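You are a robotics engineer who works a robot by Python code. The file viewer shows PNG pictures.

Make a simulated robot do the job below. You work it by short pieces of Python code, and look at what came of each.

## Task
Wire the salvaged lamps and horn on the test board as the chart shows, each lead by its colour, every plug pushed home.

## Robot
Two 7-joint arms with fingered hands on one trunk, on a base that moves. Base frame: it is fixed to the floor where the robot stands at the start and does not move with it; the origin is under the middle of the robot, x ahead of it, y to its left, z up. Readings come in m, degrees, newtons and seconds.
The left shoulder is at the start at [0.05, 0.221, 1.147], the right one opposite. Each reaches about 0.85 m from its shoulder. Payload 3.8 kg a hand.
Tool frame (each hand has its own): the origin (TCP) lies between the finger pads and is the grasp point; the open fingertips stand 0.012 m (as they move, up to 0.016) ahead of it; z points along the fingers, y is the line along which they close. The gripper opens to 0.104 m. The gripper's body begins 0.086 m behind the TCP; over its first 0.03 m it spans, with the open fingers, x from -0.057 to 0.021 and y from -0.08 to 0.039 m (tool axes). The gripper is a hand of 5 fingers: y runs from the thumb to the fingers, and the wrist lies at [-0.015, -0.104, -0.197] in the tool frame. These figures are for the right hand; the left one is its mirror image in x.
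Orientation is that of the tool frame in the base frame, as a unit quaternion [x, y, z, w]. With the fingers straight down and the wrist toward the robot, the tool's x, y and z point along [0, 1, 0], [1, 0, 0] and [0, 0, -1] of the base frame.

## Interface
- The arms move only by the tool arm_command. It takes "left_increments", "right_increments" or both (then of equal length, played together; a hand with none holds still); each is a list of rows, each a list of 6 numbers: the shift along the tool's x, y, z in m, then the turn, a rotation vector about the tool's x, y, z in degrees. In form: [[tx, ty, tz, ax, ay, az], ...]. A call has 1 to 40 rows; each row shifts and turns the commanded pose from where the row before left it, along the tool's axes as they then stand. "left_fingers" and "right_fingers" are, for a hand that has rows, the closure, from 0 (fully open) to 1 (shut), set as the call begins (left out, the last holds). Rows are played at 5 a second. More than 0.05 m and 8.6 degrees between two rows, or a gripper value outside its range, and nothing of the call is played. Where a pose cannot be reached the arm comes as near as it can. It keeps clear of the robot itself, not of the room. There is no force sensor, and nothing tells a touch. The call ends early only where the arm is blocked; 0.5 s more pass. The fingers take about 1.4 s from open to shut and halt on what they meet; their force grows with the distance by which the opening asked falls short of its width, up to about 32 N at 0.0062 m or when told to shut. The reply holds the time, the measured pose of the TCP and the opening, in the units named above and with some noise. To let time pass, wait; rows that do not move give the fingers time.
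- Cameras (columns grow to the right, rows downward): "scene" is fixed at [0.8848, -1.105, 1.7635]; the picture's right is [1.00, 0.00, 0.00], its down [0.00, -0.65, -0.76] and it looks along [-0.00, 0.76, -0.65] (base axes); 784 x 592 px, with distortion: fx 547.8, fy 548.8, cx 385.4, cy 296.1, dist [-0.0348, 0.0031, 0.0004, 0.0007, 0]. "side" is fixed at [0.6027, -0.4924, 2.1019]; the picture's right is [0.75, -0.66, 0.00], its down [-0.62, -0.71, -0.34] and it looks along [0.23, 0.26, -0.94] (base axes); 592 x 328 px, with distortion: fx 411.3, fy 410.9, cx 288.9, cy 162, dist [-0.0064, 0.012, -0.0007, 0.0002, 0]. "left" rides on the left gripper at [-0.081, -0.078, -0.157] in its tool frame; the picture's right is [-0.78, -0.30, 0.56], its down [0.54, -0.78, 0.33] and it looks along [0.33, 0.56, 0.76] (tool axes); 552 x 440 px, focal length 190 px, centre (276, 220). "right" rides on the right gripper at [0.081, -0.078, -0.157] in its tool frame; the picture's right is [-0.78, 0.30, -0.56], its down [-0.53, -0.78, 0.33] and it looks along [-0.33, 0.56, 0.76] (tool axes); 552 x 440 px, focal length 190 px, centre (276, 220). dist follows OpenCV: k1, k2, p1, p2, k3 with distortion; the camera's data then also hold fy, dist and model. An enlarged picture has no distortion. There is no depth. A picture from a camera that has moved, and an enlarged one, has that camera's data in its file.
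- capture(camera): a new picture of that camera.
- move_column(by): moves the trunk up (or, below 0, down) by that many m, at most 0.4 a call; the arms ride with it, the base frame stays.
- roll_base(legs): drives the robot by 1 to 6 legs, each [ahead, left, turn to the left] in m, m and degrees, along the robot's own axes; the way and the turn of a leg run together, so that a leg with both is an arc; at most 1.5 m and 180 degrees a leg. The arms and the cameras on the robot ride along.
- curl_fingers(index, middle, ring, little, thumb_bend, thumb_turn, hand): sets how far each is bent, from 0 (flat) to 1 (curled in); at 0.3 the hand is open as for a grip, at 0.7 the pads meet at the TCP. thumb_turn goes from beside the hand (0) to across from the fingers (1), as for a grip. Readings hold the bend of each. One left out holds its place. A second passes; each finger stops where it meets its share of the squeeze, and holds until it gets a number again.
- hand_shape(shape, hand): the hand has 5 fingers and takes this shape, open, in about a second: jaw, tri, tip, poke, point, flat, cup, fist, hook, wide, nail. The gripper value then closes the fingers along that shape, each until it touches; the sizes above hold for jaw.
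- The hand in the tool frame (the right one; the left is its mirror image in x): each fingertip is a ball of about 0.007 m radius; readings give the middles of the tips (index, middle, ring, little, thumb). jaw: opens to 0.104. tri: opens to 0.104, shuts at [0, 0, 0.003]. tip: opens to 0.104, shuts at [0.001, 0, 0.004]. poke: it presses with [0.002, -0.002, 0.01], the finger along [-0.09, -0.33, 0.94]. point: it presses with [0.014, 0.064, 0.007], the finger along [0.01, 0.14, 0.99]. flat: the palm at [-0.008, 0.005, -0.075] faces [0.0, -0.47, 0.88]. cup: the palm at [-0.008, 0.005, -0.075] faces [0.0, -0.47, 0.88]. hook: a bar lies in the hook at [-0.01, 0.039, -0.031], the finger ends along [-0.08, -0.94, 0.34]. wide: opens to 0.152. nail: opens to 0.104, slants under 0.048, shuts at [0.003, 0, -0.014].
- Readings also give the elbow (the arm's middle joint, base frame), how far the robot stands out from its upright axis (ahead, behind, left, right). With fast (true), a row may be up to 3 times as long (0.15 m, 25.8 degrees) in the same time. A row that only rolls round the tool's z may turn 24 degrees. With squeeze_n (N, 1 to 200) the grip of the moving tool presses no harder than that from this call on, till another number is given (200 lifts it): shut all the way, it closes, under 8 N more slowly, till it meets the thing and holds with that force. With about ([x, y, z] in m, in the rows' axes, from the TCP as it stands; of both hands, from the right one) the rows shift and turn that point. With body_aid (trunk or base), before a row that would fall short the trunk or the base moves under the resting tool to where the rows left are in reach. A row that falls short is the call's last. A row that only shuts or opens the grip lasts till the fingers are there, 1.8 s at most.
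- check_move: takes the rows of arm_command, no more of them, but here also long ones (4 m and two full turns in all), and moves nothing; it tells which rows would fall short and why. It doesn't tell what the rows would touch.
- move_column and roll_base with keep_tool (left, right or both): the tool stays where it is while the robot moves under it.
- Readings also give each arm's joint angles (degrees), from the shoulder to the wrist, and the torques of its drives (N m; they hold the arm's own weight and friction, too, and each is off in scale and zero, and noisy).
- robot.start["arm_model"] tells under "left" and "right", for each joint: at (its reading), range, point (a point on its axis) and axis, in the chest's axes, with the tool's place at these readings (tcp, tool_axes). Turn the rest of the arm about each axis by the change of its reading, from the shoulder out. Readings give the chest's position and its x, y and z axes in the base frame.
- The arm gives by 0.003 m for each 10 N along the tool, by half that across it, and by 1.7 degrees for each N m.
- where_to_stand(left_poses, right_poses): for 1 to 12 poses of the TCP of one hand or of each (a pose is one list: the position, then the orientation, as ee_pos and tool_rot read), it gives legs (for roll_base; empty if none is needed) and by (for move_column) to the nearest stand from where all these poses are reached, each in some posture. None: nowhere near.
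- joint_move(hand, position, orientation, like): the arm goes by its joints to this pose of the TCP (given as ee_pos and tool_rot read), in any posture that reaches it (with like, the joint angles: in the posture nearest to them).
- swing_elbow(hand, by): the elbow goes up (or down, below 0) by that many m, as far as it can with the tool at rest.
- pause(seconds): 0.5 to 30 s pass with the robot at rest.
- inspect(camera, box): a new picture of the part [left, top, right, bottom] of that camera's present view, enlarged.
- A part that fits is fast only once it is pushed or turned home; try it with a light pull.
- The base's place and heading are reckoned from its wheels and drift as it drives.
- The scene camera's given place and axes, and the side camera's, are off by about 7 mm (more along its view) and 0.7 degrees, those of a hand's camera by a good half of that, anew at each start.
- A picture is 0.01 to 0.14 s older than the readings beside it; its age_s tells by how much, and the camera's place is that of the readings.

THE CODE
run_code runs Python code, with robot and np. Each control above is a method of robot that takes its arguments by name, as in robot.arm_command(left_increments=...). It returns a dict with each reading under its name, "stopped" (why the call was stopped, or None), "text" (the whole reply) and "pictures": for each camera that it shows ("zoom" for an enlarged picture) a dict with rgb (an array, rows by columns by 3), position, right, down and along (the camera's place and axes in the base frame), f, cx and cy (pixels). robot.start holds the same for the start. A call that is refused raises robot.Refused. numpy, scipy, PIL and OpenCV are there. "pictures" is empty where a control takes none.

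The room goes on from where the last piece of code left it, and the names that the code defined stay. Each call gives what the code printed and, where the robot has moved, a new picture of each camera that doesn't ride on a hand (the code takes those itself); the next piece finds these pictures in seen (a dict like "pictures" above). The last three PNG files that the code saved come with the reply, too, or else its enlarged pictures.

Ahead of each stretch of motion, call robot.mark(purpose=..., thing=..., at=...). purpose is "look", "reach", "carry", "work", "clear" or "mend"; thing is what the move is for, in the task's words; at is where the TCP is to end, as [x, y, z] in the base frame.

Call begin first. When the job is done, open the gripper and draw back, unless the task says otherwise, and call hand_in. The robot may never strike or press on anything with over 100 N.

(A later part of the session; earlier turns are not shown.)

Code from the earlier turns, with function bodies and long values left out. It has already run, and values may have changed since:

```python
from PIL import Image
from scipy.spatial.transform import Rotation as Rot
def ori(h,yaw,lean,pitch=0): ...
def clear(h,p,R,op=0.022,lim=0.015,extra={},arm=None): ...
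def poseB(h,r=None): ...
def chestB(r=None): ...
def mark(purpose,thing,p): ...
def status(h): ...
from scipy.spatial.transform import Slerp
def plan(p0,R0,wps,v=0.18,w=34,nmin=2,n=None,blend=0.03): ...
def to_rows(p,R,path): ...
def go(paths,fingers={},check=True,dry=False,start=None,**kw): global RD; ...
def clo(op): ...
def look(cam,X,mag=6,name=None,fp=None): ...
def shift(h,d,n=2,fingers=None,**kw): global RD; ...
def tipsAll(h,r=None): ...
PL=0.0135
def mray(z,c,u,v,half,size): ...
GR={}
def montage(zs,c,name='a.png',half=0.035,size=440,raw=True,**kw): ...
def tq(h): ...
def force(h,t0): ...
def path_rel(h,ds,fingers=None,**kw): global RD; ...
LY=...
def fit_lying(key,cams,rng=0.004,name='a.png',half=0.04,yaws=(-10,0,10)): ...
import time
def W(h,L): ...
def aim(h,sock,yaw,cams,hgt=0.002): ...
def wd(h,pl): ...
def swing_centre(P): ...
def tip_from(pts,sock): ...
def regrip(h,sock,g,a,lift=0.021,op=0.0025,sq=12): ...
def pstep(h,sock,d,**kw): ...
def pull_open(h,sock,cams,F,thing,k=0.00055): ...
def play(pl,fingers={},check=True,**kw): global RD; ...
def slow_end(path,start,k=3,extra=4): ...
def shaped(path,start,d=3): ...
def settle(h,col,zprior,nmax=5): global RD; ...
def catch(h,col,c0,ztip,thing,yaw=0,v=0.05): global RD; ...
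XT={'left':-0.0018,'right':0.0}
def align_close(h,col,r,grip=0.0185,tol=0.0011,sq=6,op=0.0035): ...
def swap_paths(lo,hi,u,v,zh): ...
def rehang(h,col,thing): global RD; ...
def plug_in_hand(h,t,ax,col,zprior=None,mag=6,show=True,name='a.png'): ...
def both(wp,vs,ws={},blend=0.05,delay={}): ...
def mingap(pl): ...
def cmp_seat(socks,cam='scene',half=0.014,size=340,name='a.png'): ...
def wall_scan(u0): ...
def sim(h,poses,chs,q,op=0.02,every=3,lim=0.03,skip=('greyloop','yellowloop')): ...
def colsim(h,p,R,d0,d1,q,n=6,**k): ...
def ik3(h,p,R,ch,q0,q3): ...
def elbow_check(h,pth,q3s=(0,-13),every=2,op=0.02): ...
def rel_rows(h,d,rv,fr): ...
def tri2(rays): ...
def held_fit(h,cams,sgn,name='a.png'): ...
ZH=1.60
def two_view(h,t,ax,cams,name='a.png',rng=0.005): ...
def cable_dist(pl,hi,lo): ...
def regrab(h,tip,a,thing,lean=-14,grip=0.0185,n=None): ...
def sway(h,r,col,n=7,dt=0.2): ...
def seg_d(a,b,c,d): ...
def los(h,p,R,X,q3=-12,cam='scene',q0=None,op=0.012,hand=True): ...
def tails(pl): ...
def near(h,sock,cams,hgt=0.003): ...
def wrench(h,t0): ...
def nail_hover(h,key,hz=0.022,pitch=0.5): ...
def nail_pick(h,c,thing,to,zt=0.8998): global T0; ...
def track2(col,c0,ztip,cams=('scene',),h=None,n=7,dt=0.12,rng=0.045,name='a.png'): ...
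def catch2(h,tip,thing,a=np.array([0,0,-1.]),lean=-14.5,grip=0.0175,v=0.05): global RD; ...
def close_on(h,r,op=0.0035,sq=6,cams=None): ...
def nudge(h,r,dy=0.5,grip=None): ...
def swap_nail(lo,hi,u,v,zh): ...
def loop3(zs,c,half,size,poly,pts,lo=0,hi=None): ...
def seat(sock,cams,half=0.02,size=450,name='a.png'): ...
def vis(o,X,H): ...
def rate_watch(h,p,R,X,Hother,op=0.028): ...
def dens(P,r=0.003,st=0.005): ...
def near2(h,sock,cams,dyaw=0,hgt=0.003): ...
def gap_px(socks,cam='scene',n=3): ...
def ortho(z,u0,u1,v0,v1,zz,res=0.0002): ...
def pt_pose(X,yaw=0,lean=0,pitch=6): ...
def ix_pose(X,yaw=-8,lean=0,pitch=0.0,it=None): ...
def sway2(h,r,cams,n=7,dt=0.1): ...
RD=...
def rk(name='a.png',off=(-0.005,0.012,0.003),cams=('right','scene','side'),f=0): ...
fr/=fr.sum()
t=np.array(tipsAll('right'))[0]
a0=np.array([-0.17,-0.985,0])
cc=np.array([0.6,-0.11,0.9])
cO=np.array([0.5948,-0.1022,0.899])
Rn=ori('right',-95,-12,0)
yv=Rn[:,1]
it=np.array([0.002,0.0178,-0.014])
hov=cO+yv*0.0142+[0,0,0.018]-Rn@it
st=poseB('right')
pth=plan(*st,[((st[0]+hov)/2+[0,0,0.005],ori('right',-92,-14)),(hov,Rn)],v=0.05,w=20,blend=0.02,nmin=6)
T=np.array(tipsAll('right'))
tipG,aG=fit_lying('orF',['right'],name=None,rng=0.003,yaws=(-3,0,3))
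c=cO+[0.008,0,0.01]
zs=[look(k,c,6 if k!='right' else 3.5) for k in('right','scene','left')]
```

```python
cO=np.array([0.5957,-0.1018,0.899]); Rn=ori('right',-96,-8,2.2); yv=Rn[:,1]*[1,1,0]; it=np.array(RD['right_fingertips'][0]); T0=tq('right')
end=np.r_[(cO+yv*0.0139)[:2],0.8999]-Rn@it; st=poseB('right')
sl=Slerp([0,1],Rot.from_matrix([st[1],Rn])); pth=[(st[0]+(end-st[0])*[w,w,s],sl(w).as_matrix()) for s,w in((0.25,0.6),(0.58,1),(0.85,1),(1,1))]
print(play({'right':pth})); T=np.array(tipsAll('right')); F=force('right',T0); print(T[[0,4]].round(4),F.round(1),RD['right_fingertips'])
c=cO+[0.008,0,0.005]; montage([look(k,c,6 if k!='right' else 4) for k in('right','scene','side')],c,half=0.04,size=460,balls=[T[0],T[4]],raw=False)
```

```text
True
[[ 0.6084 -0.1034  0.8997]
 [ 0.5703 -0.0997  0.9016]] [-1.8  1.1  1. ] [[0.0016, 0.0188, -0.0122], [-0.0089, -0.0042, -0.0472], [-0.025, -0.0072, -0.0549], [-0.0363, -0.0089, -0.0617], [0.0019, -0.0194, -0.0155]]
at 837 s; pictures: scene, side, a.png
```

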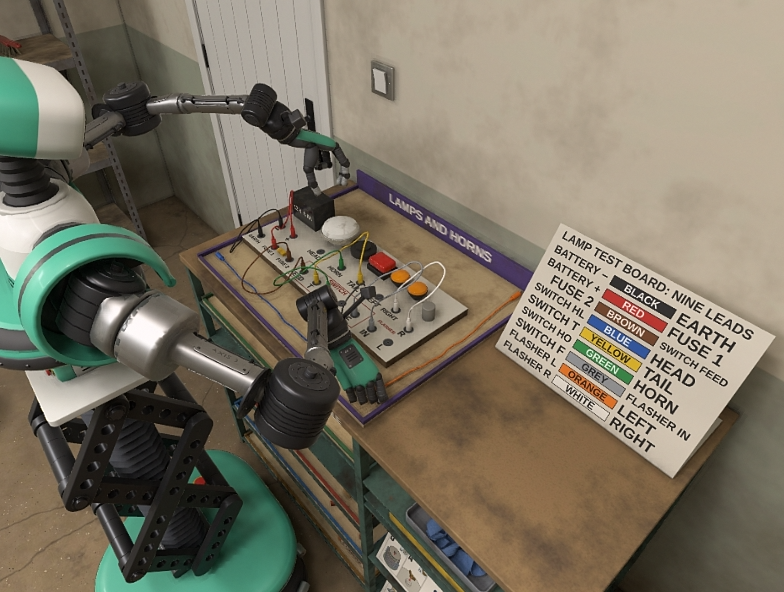

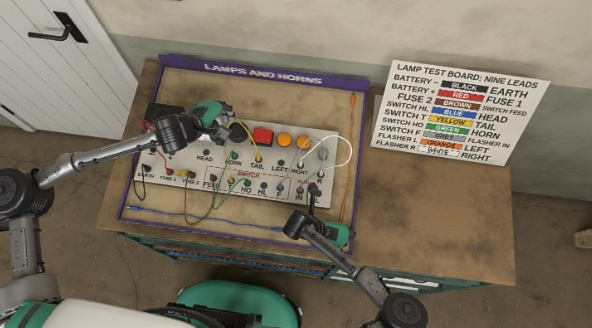

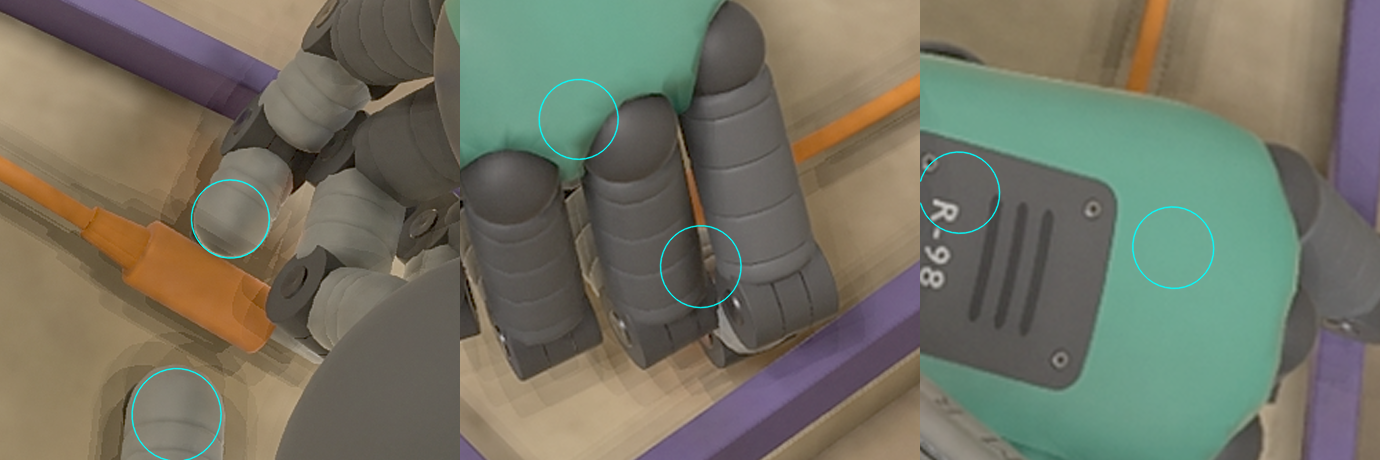

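```python
path_rel('right',[[0,0,-0.0025]]); T=np.array(tipsAll('right')); print(T[[0,4]].round(4),force('right',T0).round(1))
h='right'; shift(h,[0,0,0],n=1,fingers=1,squeeze_n=5); Ft=np.array(RD[h+'_fingertips']); print('closed',Ft[[0,4]].tolist())
if Ft[0,1]-Ft[4,1]>0.027: shift(h,[0,0,0],n=1); Ft=np.array(RD[h+'_fingertips']); print('closed',Ft[[0,4]].tolist())
if 0.018<Ft[0,1]-Ft[4,1]<0.027:
    mark('carry','orange lead',np.array([0.63,0.17,1.42])); path_rel(h,[[0,0,0.006],[0,0,0.008],[0,0,0.008],[0,0,0.01]]); Ft=np.array(RD[h+'_fingertips']); print('lifted',Ft[[0,4]].tolist())
T=np.array(tipsAll('right')); c=(T[0]+T[4])/2; montage([look(k,c,6 if k!='right' else 4) for k in('right','scene')],c,half=0.035,size=460,balls=[T[0],T[4]],raw=False); status('right')
cw=np.array([0.57,0.12,0.99]); zw=[look(k,cw,3.2) for k in('side','scene')]; montage(zw,cw,name='b.png',half=0.15,size=700,raw=False)
```

```text
[[ 0.6084 -0.1045  0.8979]
 [ 0.5705 -0.1     0.9006]] [-1.7  0.9  3.7]
closed [[0.0037, 0.0091, -0.0131], [0.0015, -0.0159, -0.0149]]
lifted [[0.0037, 0.0091, -0.0131], [0.0027, -0.0128, -0.0147]]
right p [ 0.5911 -0.1023  0.9171] q [58.7, 61.1, -83.8, 116.0, 40.9, -108.6, 154.0] elb [ 0.726 -0.33   1.193] op 0.0061 tips [0.0037, 0.0091, -0.0131] [0.0027, -0.0128, -0.0147] stop None
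at 840 s; pictures: scene, side, a.png, b.png
```

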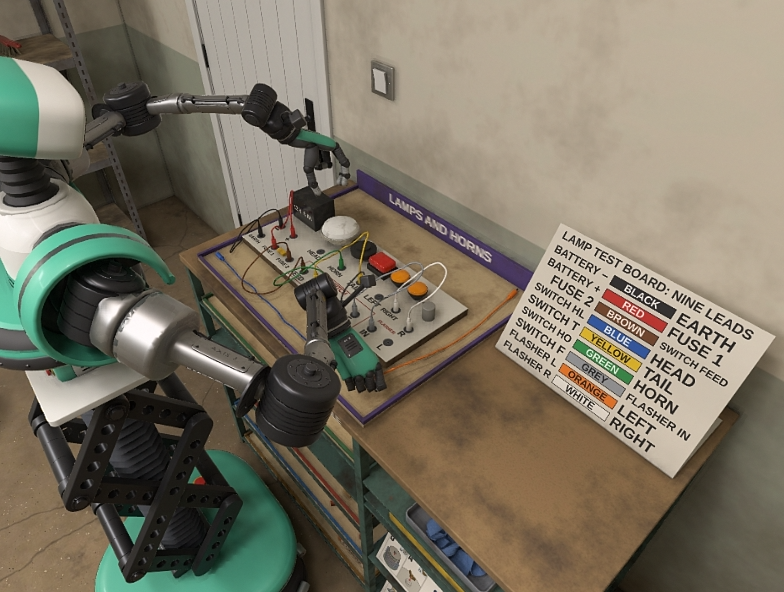

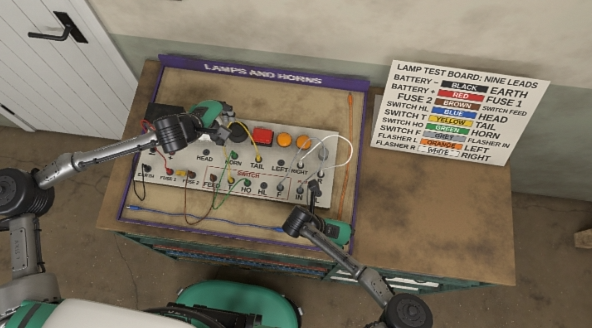

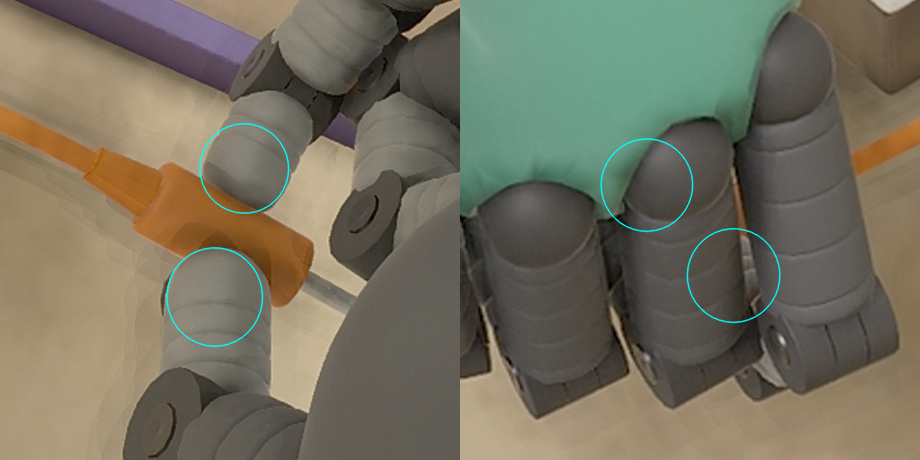

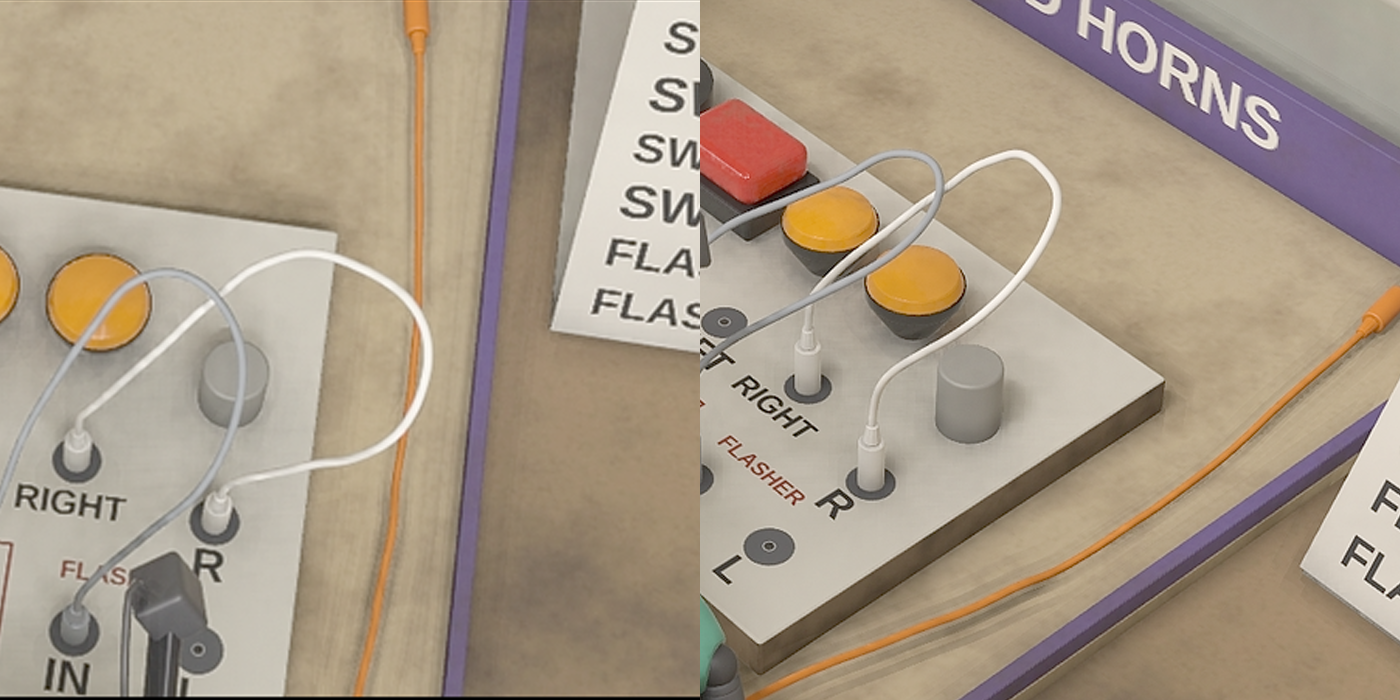

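```python
print(tri2([mray(zw[0],cw,432,350,0.15,700),mray(zw[1],cw,355,190,0.15,700)]),tri2([mray(zw[0],cw,370,278,0.15,700),mray(zw[1],cw,315,153,0.15,700)]))
wpU=W('right',[((0.632,-0.045,0.995),(-68,-12,3)),((0.65,0.07,1.15),(-10,12,10)),((0.645,0.19,1.295),(52,48,14)),((0.635,0.245,1.40),(85,68,15))])
st=poseB('right'); pthU=slow_end(plan(*st,wpU,v=0.15,w=34,blend=0.06),st,k=2,extra=2); print(len(pthU)); print(wd('right',pthU[::3])[1])
for q3 in(-30,-60):
    q=RD['right_joint angles']; out=[]
    for p,R in pthU[::4]:
        q,e,P=ik3('right',p,R,chestB(),q,q3); out.append((int(q[5]),int(q[6]),[c for c in clear('right',p,R,0.012,lim=0.04,arm=P)][:1]))
    print(q3,out)
stR=pthU[-1]; pR=shaped(plan(*stR,W('right',[((0.625,0.21,1.52),(85,68,15)),((0.58,0.15,1.597),(85,68,15)),((0.445,0.09,ZH),(85,68,15))]),v=0.10,w=30,blend=0.06),stR); print(len(pR),wd('right',pR[::2])[1])
print(robot.check_move(right_increments=to_rows(*st,pthU))['text'][:80])
print([los('right',*pR[-1],pR[-1][0]+[-0.015,-0.03,-0.44],q3,q0=[110,10,-45,60,64,-60,-50]) for q3 in(-12,-25,-45,-60)])
```

```text
(array([0.5948, 0.0794, 1.1114]), [np.float64(5.6), np.float64(5.6)]) (array([0.5646, 0.0993, 1.1063]), [np.float64(3.2), np.float64(3.2)])
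32
[0.378, 0.358, 0.358, 0.378, 0.411, 0.436, 0.459, 0.495, 0.54, 0.598, 0.613]
-30 [(-119, 123, [(16, 'thtip', 'tray')]), (-101, 110, []), (-91, 80, []), (-84, 43, []), (-73, 12, []), (-61, -22, []), (-55, -67, []), (-62, -111, [])]
-60 [(-113, 144, [(16, 'thtip', 'tray')]), (-96, 122, []), (-85, 89, []), (-76, 53, []), (-65, 22, []), (-50, -13, []), (-43, -65, []), (-54, -114, [])]
25 [0.614, 0.614, 0.615, 0.618, 0.619, 0.616, 0.609, 0.596, 0.579, 0.56, 0.545, 0.536, 0.534]
every row is in reach
right fingertips at the last pose, as now bent (base frame
[(50, 1), (40, 1), (41, 1), (49, 1)]
at 840 s; pictures: scene, side
```

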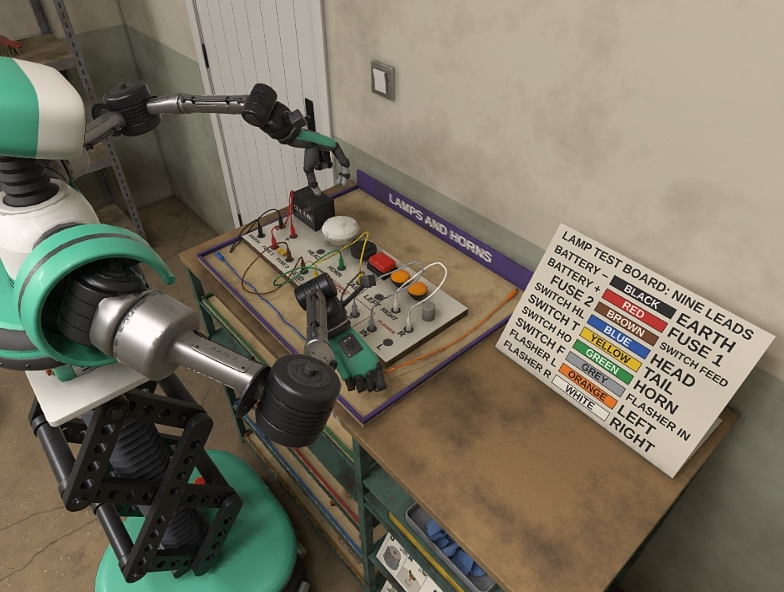

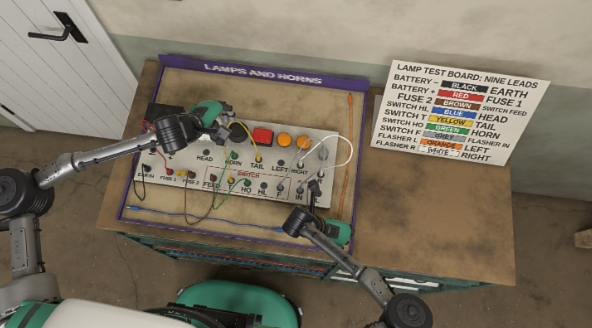

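```python
wpU=W('right',[((0.636,-0.045,0.995),(-68,-12,3)),((0.668,0.07,1.16),(-15,14,10)),((0.655,0.18,1.30),(52,48,14)),((0.635,0.228,1.405),(85,68,15))])
st=poseB('right'); pthU=slow_end(plan(*st,wpU,v=0.15,w=34,blend=0.06),st,k=2,extra=2); print(len(pthU),wd('right',pthU[-2:])[1])
mark('carry','orange lead',pthU[-1][0]); print(play({'right':pthU})); status('right')
```

```text
32 [0.6, 0.601]
True
right p [0.635  0.2287 1.4022] q [96.1, 43.7, -50.9, 41.9, 115.5, -57.4, -112.6] elb [ 0.67  -0.246  1.314] op 0.0058 tips [0.0037, 0.0091, -0.0131] [0.0027, -0.0128, -0.0147] stop None
at 847 s; pictures: scene, side
```

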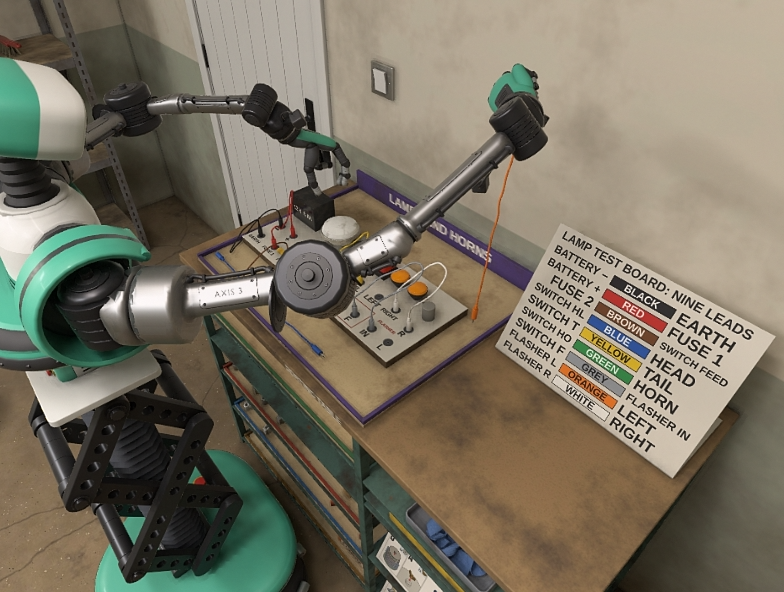

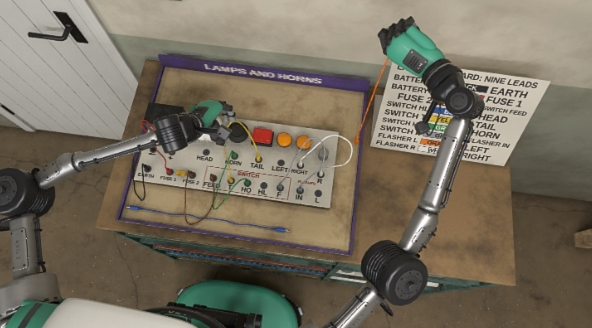

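```python
stR=poseB('right'); pR=shaped(plan(*stR,W('right',[((0.632,0.195,1.51),(85,68,15)),((0.595,0.15,1.595),(85,68,15)),((0.50,0.135,ZH),(85,68,15)),((0.425,0.09,ZH),(85,68,15))]),v=0.10,w=30,blend=0.05),stR); dd=wd('right',pR)[1]; print(len(pR),dd[::2])
m=mingap({'right':pR,'left':[poseB('left')]*len(pR)})
if m>0.05 and max(dd)<0.616:
    mark('carry','orange lead',pR[-1][0]); print(play({'right':pR})); status('right')
    ph=poseB('right')[0]
    out=track2('orange',(ph+[-0.012,-0.03,0])[:2],ph[2]-0.466,cams=('scene','left'),h='left',rng=0.05); c0,S_,dd=swing_centre(out)
```

```text
25 [0.601, 0.601, 0.603, 0.607, 0.609, 0.61, 0.605, 0.596, 0.58, 0.562, 0.546, 0.536, 0.533]
min gap 0.233 dist [0.47, 0.47, 0.48, 0.5, 0.52, 0.53, 0.53, 0.52, 0.5, 0.49, 0.47, 0.46, 0.46]
True
right p [0.4254 0.09   1.6013] q [121.5, 41.5, -64.5, 73.2, 96.6, -56.4, -59.6] elb [ 0.659 -0.274  1.409] op 0.0059 tips [0.0048, 0.0078, -0.0145] [0.0016, -0.0142, -0.0145] stop None
[[ 0.416   0.0937  1.1605  0.0414  0.0428 -0.9982  1.1341  1.5   ]
 [ 0.4294  0.0789  1.161   0.0644  0.0166 -0.9978  1.1346  2.1   ]
 [ 0.4237  0.0519  1.1597 -0.0149 -0.0027 -0.9999  1.1332  3.3   ]
 [ 0.4058  0.0459  1.156   0.0148 -0.0773 -0.9969  1.1296  0.5   ]
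 [ 0.3965  0.0695  1.1599  0.024   0.0074 -0.9997  1.1334  5.3   ]
 [ 0.4106  0.0901  1.1591  0.0196  0.036  -0.9992  1.1326  3.2   ]
 [ 0.4277  0.0831  1.1621  0.0427  0.044  -0.9981  1.1357  0.9   ]]
centre [0.4138 0.0684] amp [0.024 0.016] dir 79 rms 0.0009
at 854 s; pictures: scene, side, a.png
```

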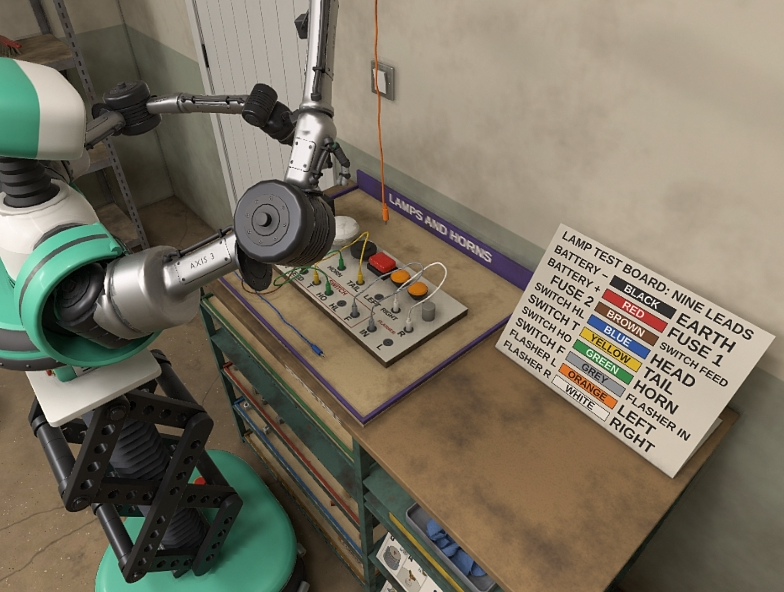

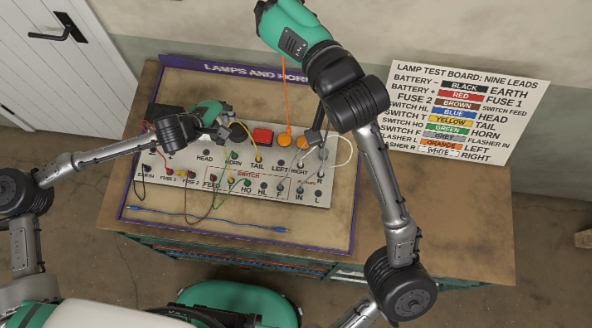

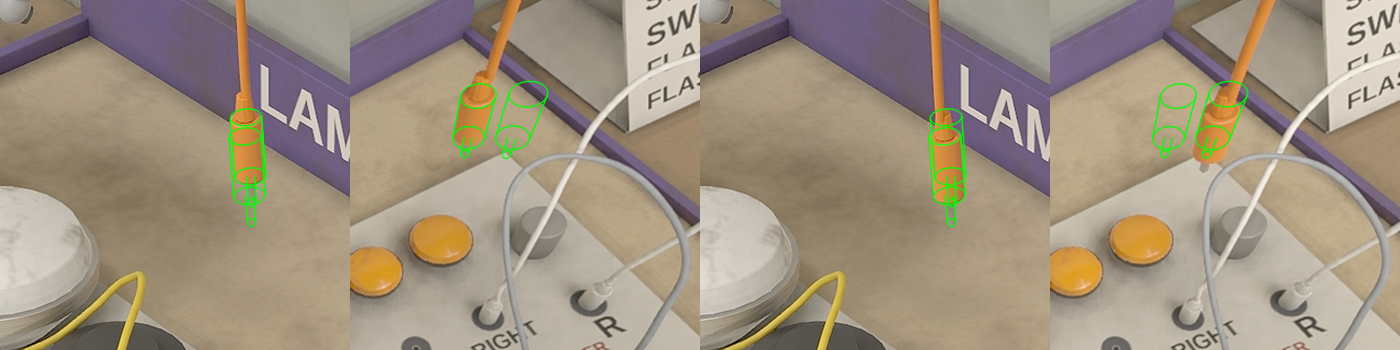

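```python
def catch3(h,tip,thing,a=np.array([0,0,-1.]),lean=-16,grip=0.0185,v=0.055,op=0.066):
    global RD
    s=1 if h=='right' else -1; Rc_=ori(h,0,lean); pc=tip-a*(PL+grip)-Rc_@np.array([XT[h],0.0005,0.0035])
    mark('reach',thing,pc); mid=pc-Rc_[:,0]*[1,1,0]*s*0.045
    if not go({h:[(mid,Rc_),(pc,Rc_)]},fingers={h:clo(op)},v=v,w=20,blend=0.02): return False
    shift(h,[0,0,0],n=1,fingers=clo(0.026)); RD=robot.pause(seconds=3.0); status(h); return True
tipH=np.r_[c0,1.1345]
if catch3('left',tipH,'orange lead hanging plug'):
    r=sway2('left',(tipH,np.array([0,0,-1.])),['left','scene'],n=7,dt=0.1)
    r2=two_view('left',r[2],r[3],['left','scene'],rng=0.005)
```

```text
left p [0.4122 0.0702 1.1682] q [97.0, 4.7, -83.9, 73.6, 62.1, -71.7, 78.4] elb [ 0.048 -0.177  1.308] op 0.0253 tips [-0.0081, 0.0208, 0.004] [0.0, -0.0205, 0.0025] stop None
[[-0.5  0.5  5.1]
 [-3.5  0.5  4.5]
 [-4.6 -0.   4.2]
 [-4.5  0.1  4.4]
 [-4.6 -0.   4.2]
 [-4.5  0.1  4.4]
 [-4.6  0.1  4.4]]
left tip [ 4.1 -0.  35.5] axis [ 0.248 -0.007  0.969] tilt 14.3 at tips xy [-4.1  0.2] grip from front 19.5 | board tip [0.4183 0.0703 1.133 ] axis [ 0.036 -0.003 -0.999]
fit n [33, 26] inl 0.86
left tip [ 3.9  0.7 36.8] axis [0.248 0.015 0.969] tilt 14.4 at tips xy [-4.6  0.2] grip from front 20.9 | board tip [0.4189 0.071  1.1318] axis [ 0.036  0.018 -0.999]
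at 862 s; pictures: scene, side, a.png
```

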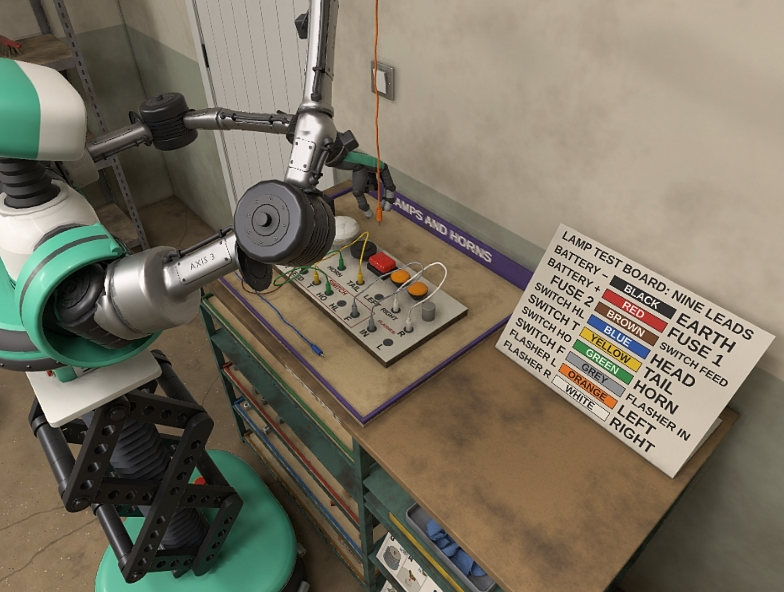

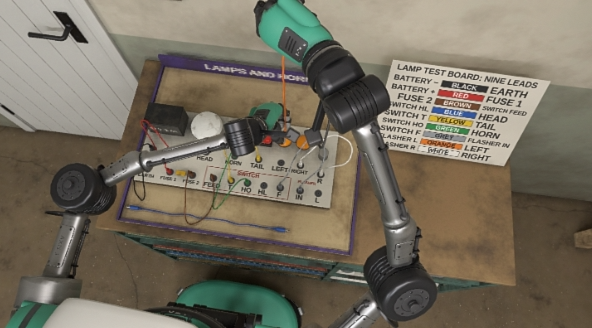

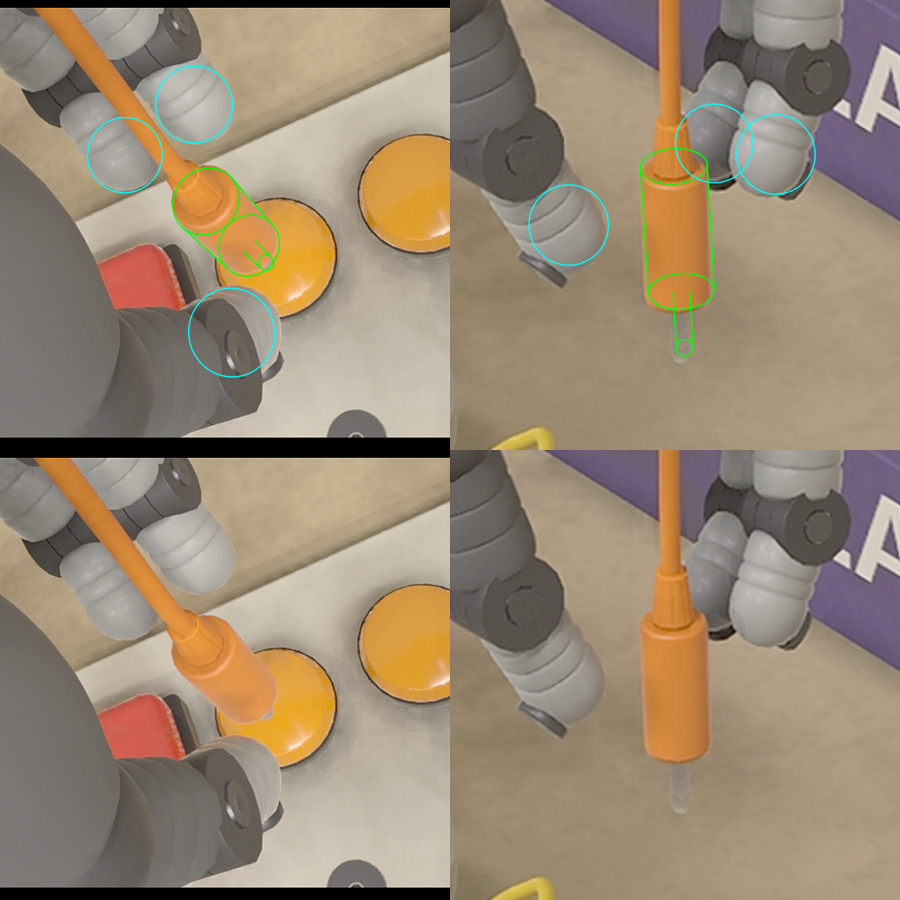

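```python
shift('left',[0.0003,0,-0.0015],n=1,fingers=clo(0.016)); RD=robot.pause(seconds=3.0)
r=sway2('left',(np.array([0.4145,0.0703,1.1325]),np.array([0.01,0,-1.])),['left','scene'],n=7,dt=0.1)
r2=two_view('left',r[2],r[3],['left','scene'],rng=0.004)
```

```text
[[-1.4 -0.6  5.2]
 [-1.5 -0.4  4.6]
 [-1.5 -0.5  4.8]
 [-1.4 -0.6  5.2]
 [-1.7 -0.5  4.2]
 [-1.4 -0.6  5. ]
 [-1.5 -0.7  5. ]]
left tip [ 6.2 -1.  35.9] axis [ 0.239 -0.016  0.971] tilt 13.8 at tips xy [-1.8 -0.5] grip from front 19.9 | board tip [0.4166 0.0696 1.1316] axis [ 0.045 -0.012 -0.999]
fit n [22, 34] inl 0.93
left tip [ 6.  -1.5 36.2] axis [ 0.233 -0.028  0.972] tilt 13.6 at tips xy [-1.8 -0.5] grip from front 20.1 | board tip [0.4168 0.0692 1.1313] axis [ 0.051 -0.025 -0.998]
at 866 s; pictures: scene, side, a.png
```

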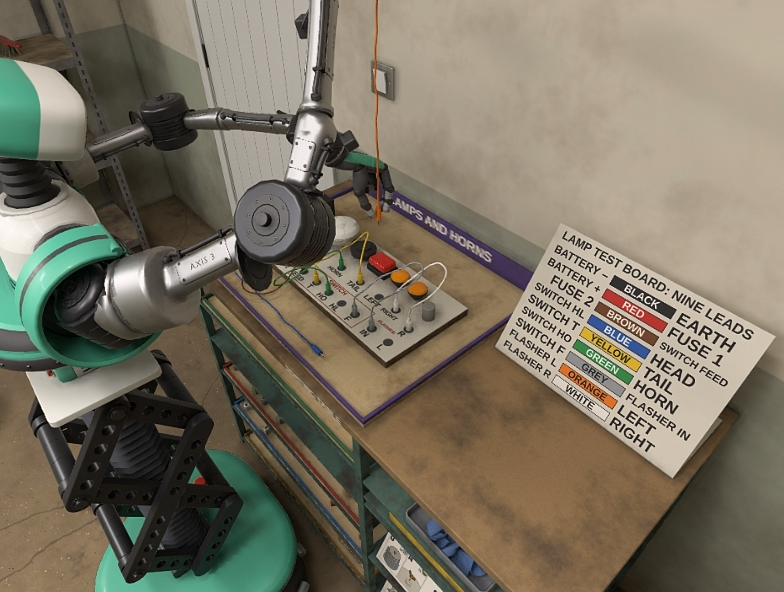

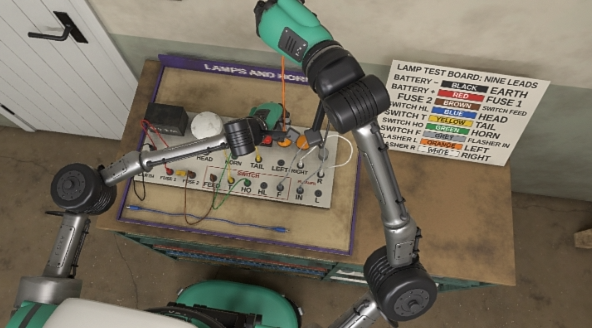

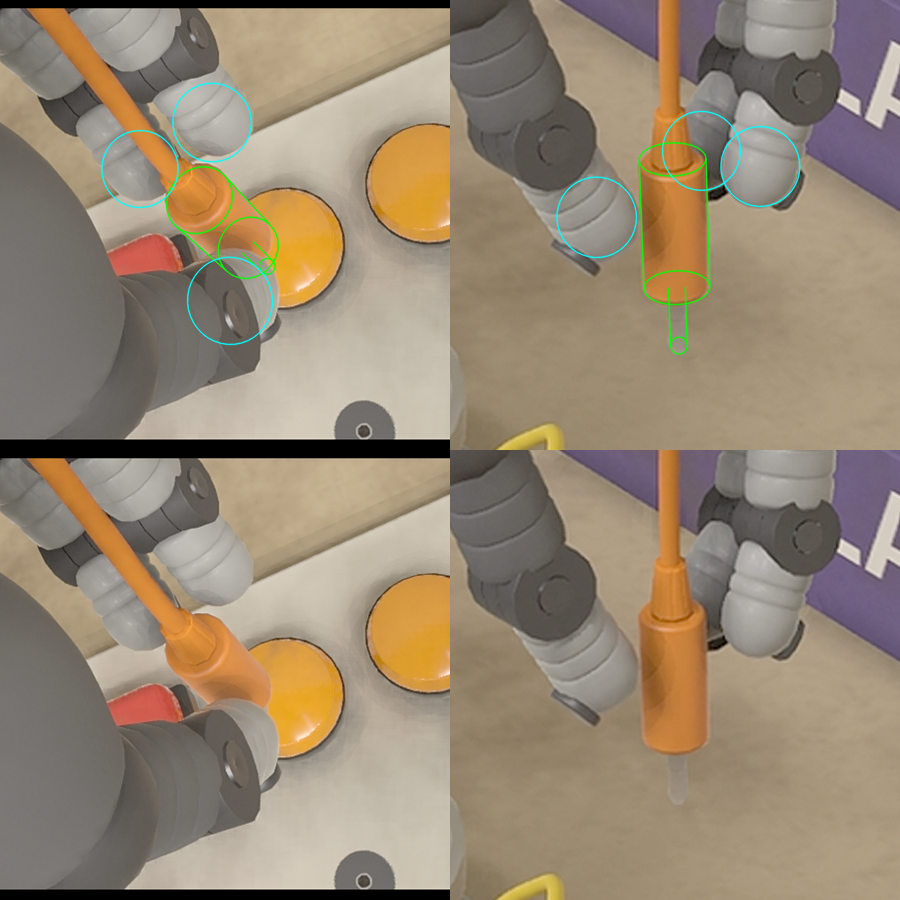

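```python
shift('left',[0.0009,0,-0.001],n=1,fingers=clo(0.0035),squeeze_n=6)
h='left'
if RD[h+'_fingertips'][0][1]-RD[h+'_fingertips'][4][1]>0.0235: shift(h,[0,0,0],n=1)
Ft=np.array(RD[h+'_fingertips']); print(Ft[[0,1,4]].tolist())
r=two_view(h,np.array([0.0058,Ft[4,1]+0.0095,0.0352]),np.array([0.2,-0.04,0.979]),[h,'scene'],rng=0.003); GR[h]=(r[2],r[3])
wp=swap_nail('left','right',0.385,0.055,1.565); pl=go(wp,v=.16,w=34,blend=.06,dry=True); m=mingap(pl); cable_dist(pl,'right','left')
dl=wd('left',pl['left'][::3])[1]; dr=wd('right',pl['right'][::3])[1]; print(dl,dr)
```

```text
[[-0.0095, 0.0082, 0.0036], [0.0077, 0.0094, 0.0044], [-0.0001, -0.011, 0.003]]
fit n [16, 29] inl 0.92
left tip [ 5.8 -1.  34.9] axis [ 0.208 -0.038  0.977] tilt 12.2 at tips xy [-0.9  0.2] grip from front 18.7 | board tip [0.4178 0.0683 1.131 ] axis [ 0.077 -0.034 -0.996]
CHECK 26 every row is in reach
left 
min gap 0.125 dist [0.43, 0.4, 0.37, 0.36, 0.33, 0.32, 0.34, 0.33, 0.32, 0.33, 0.34, 0.36, 0.39]
tail to tail [0.396, 0.384, 0.366, 0.349, 0.338, 0.333, 0.325, 0.312, 0.3, 0.292, 0.291, 0.296, 0.302, 0.301, 0.293, 0.287, 0.286, 0.292, 0.301, 0.306, 0.307, 0.313, 0.329, 0.349, 0.364, 0.369]
[0.531, 0.521, 0.515, 0.511, 0.507, 0.506, 0.512, 0.534, 0.562] [0.531, 0.519, 0.519, 0.531, 0.551, 0.53, 0.496, 0.455, 0.43]
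at 866 s; pictures: scene, side, a.png
```

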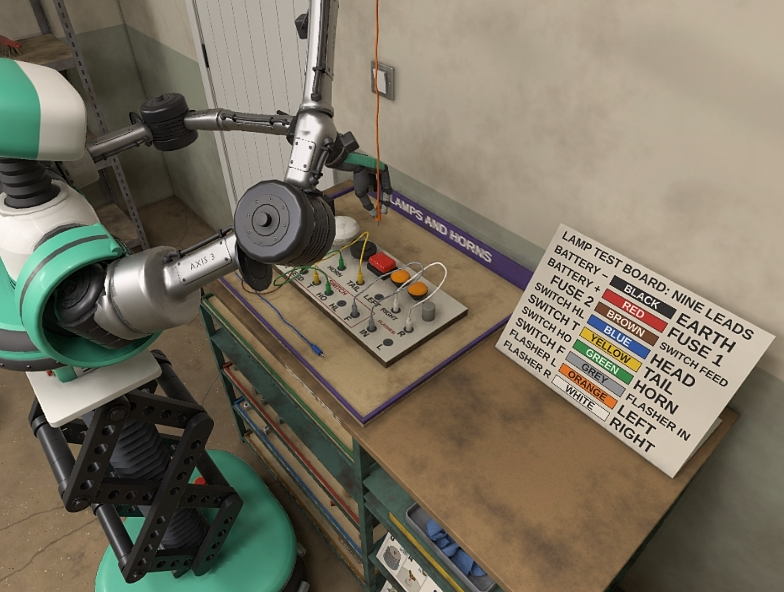

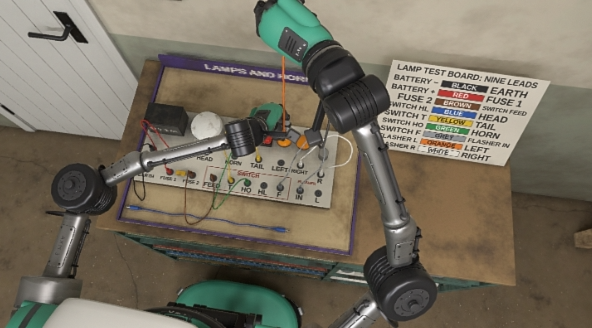

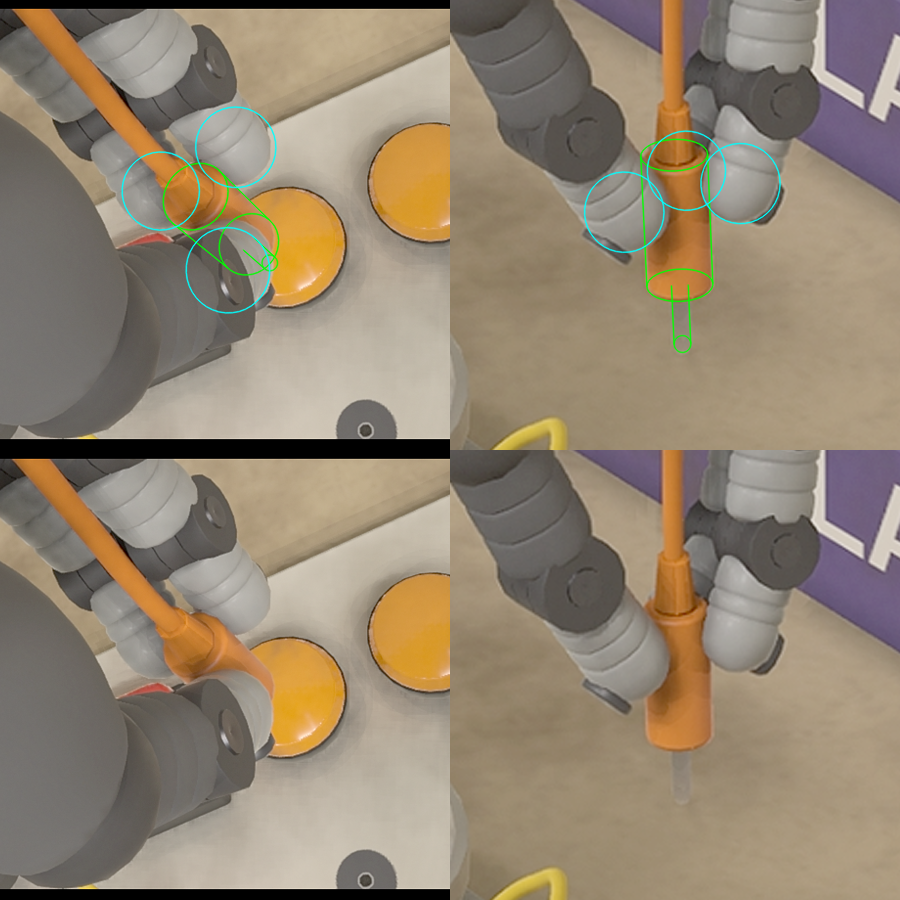

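```python
mark('carry','orange lead: turn it end for end',wp['left'][-1][0])
if go(wp,v=.16,w=34,blend=.06):
    status('left'); status('right'); print(RD['left_fingertips'])
    mark('clear','orange lead plug: let it hang',poseB('right')[0]); RD=robot.hand_shape(shape='tri',hand='right'); RD=robot.pause(seconds=1.0)
    ph=poseB('left')[0]; ch=ph+[-0.003,-0.05,-0.41]; Z_=[]
    for i in range(6): Z_.append([look(k,ch,6 if k!='right' else 3) for k in('scene','side','right')]); time.sleep(0.05)
    zB=Z_[0]; montage(zB,ch,half=0.07,size=460,raw=False); montage([z[1] for z in Z_],ch,half=0.04,size=240,raw=False,name='b.png')
```

```text
left p [0.3965 0.1082 1.5658] q [124.4, 4.9, -75.9, 60.4, 67.2, -44.6, -28.1] elb [ 0.047 -0.226  1.444] op 0.0057 tips [-0.0079, 0.0079, 0.0037] [0.0017, -0.0103, 0.0026] stop None
right p [0.3808 0.0573 1.1715] q [84.5, 65.3, -84.1, 104.1, 107.3, -26.5, 46.8] elb [ 0.737 -0.324  1.263] op 0.0056 tips [0.0035, 0.0079, -0.0139] [0.0031, -0.0137, -0.0153] stop None
[[-0.0079, 0.0079, 0.0037], [0.0095, 0.0098, 0.0047], [0.0247, -0.0045, -0.066], [0.037, -0.0058, -0.07], [0.0017, -0.0103, 0.0026]]
at 875 s; pictures: scene, side, a.png, b.png
```

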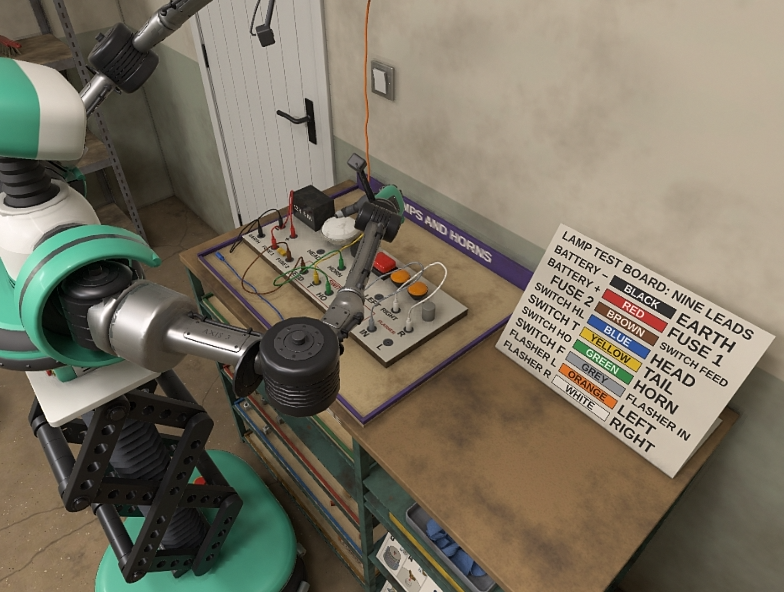

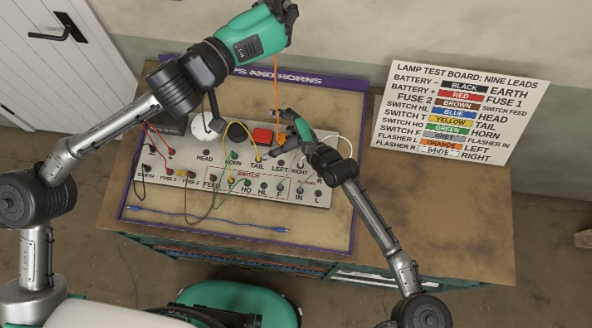

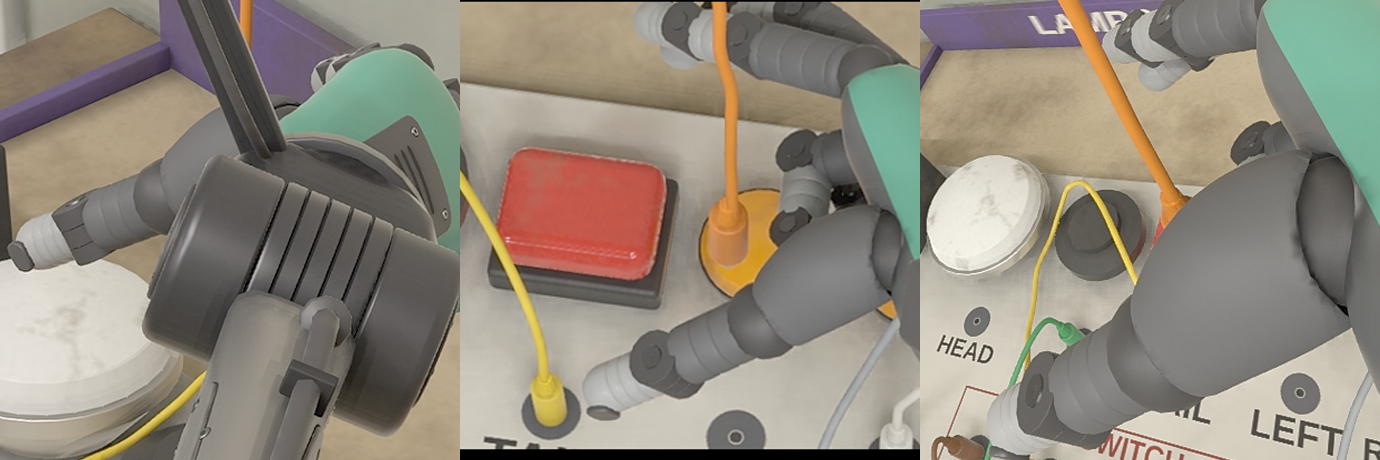

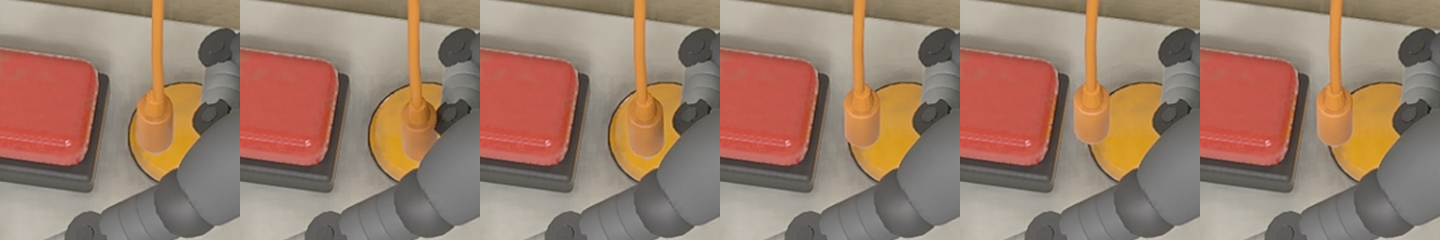

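```python
o,d=mray(Z_[0][1],ch,154,93,0.04,240); zt=ph[2]-0.4395; Xc=o+d*((zt+0.0495-o[2])/d[2]); print(Xc)
t1=np.r_[Xc[:2],zt]; a1=np.array([0,0,-1.])
wpg=regrab('right',t1,a1,'orange lead hanging plug',lean=-16.5,grip=0.0183); print(wpg[-1][0].round(4))
print(go({'right':wpg},fingers={'right':clo(0.024)},v=0.03,w=25,squeeze_n=6)); status('right'); RD=robot.pause(seconds=3.0)
r=sway2('right',(t1,a1),['right','scene'],n=6,dt=0.1)
r2=two_view('right',r[2],r[3],['right','scene'],rng=0.005)
```

```text
[0.4045 0.061  1.1758]
[0.406  0.0605 1.1613]
True
right p [0.405  0.0597 1.16  ] q [101.4, 54.3, -91.6, 103.6, 76.3, -60.1, 59.6] elb [ 0.701 -0.282  1.314] op 0.0253 tips [0.0096, 0.0194, 0.0031] [-0.0004, -0.0197, 0.0032] stop None
[[ 1.5 -0.7 -2.3]
 [ 1.7 -0.4 -1.4]
 [ 2.1 -0.1 -2. ]
 [ 2.8 -0.  -4. ]
 [ 2.1  0.4 -0.7]
 [ 3.6  0.5 -5.8]]
right tip [-6.4  0.2 28.1] axis [-0.272  0.009  0.962] tilt 15.8 at tips xy [0.5 0. ] grip from front 12.1 | board tip [0.4031 0.0597 1.1312] axis [-0.015  0.008 -1.   ]
fit n [37, 40] inl 0.91
right tip [-4.3  1.  23.8] axis [-0.261  0.018  0.965] tilt 15.2 at tips xy [1.2 0.6] grip from front 7.5 | board tip [0.4023 0.0605 1.1359] axis [-0.026  0.017 -1.   ]
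at 882 s; pictures: scene, side, a.png
```

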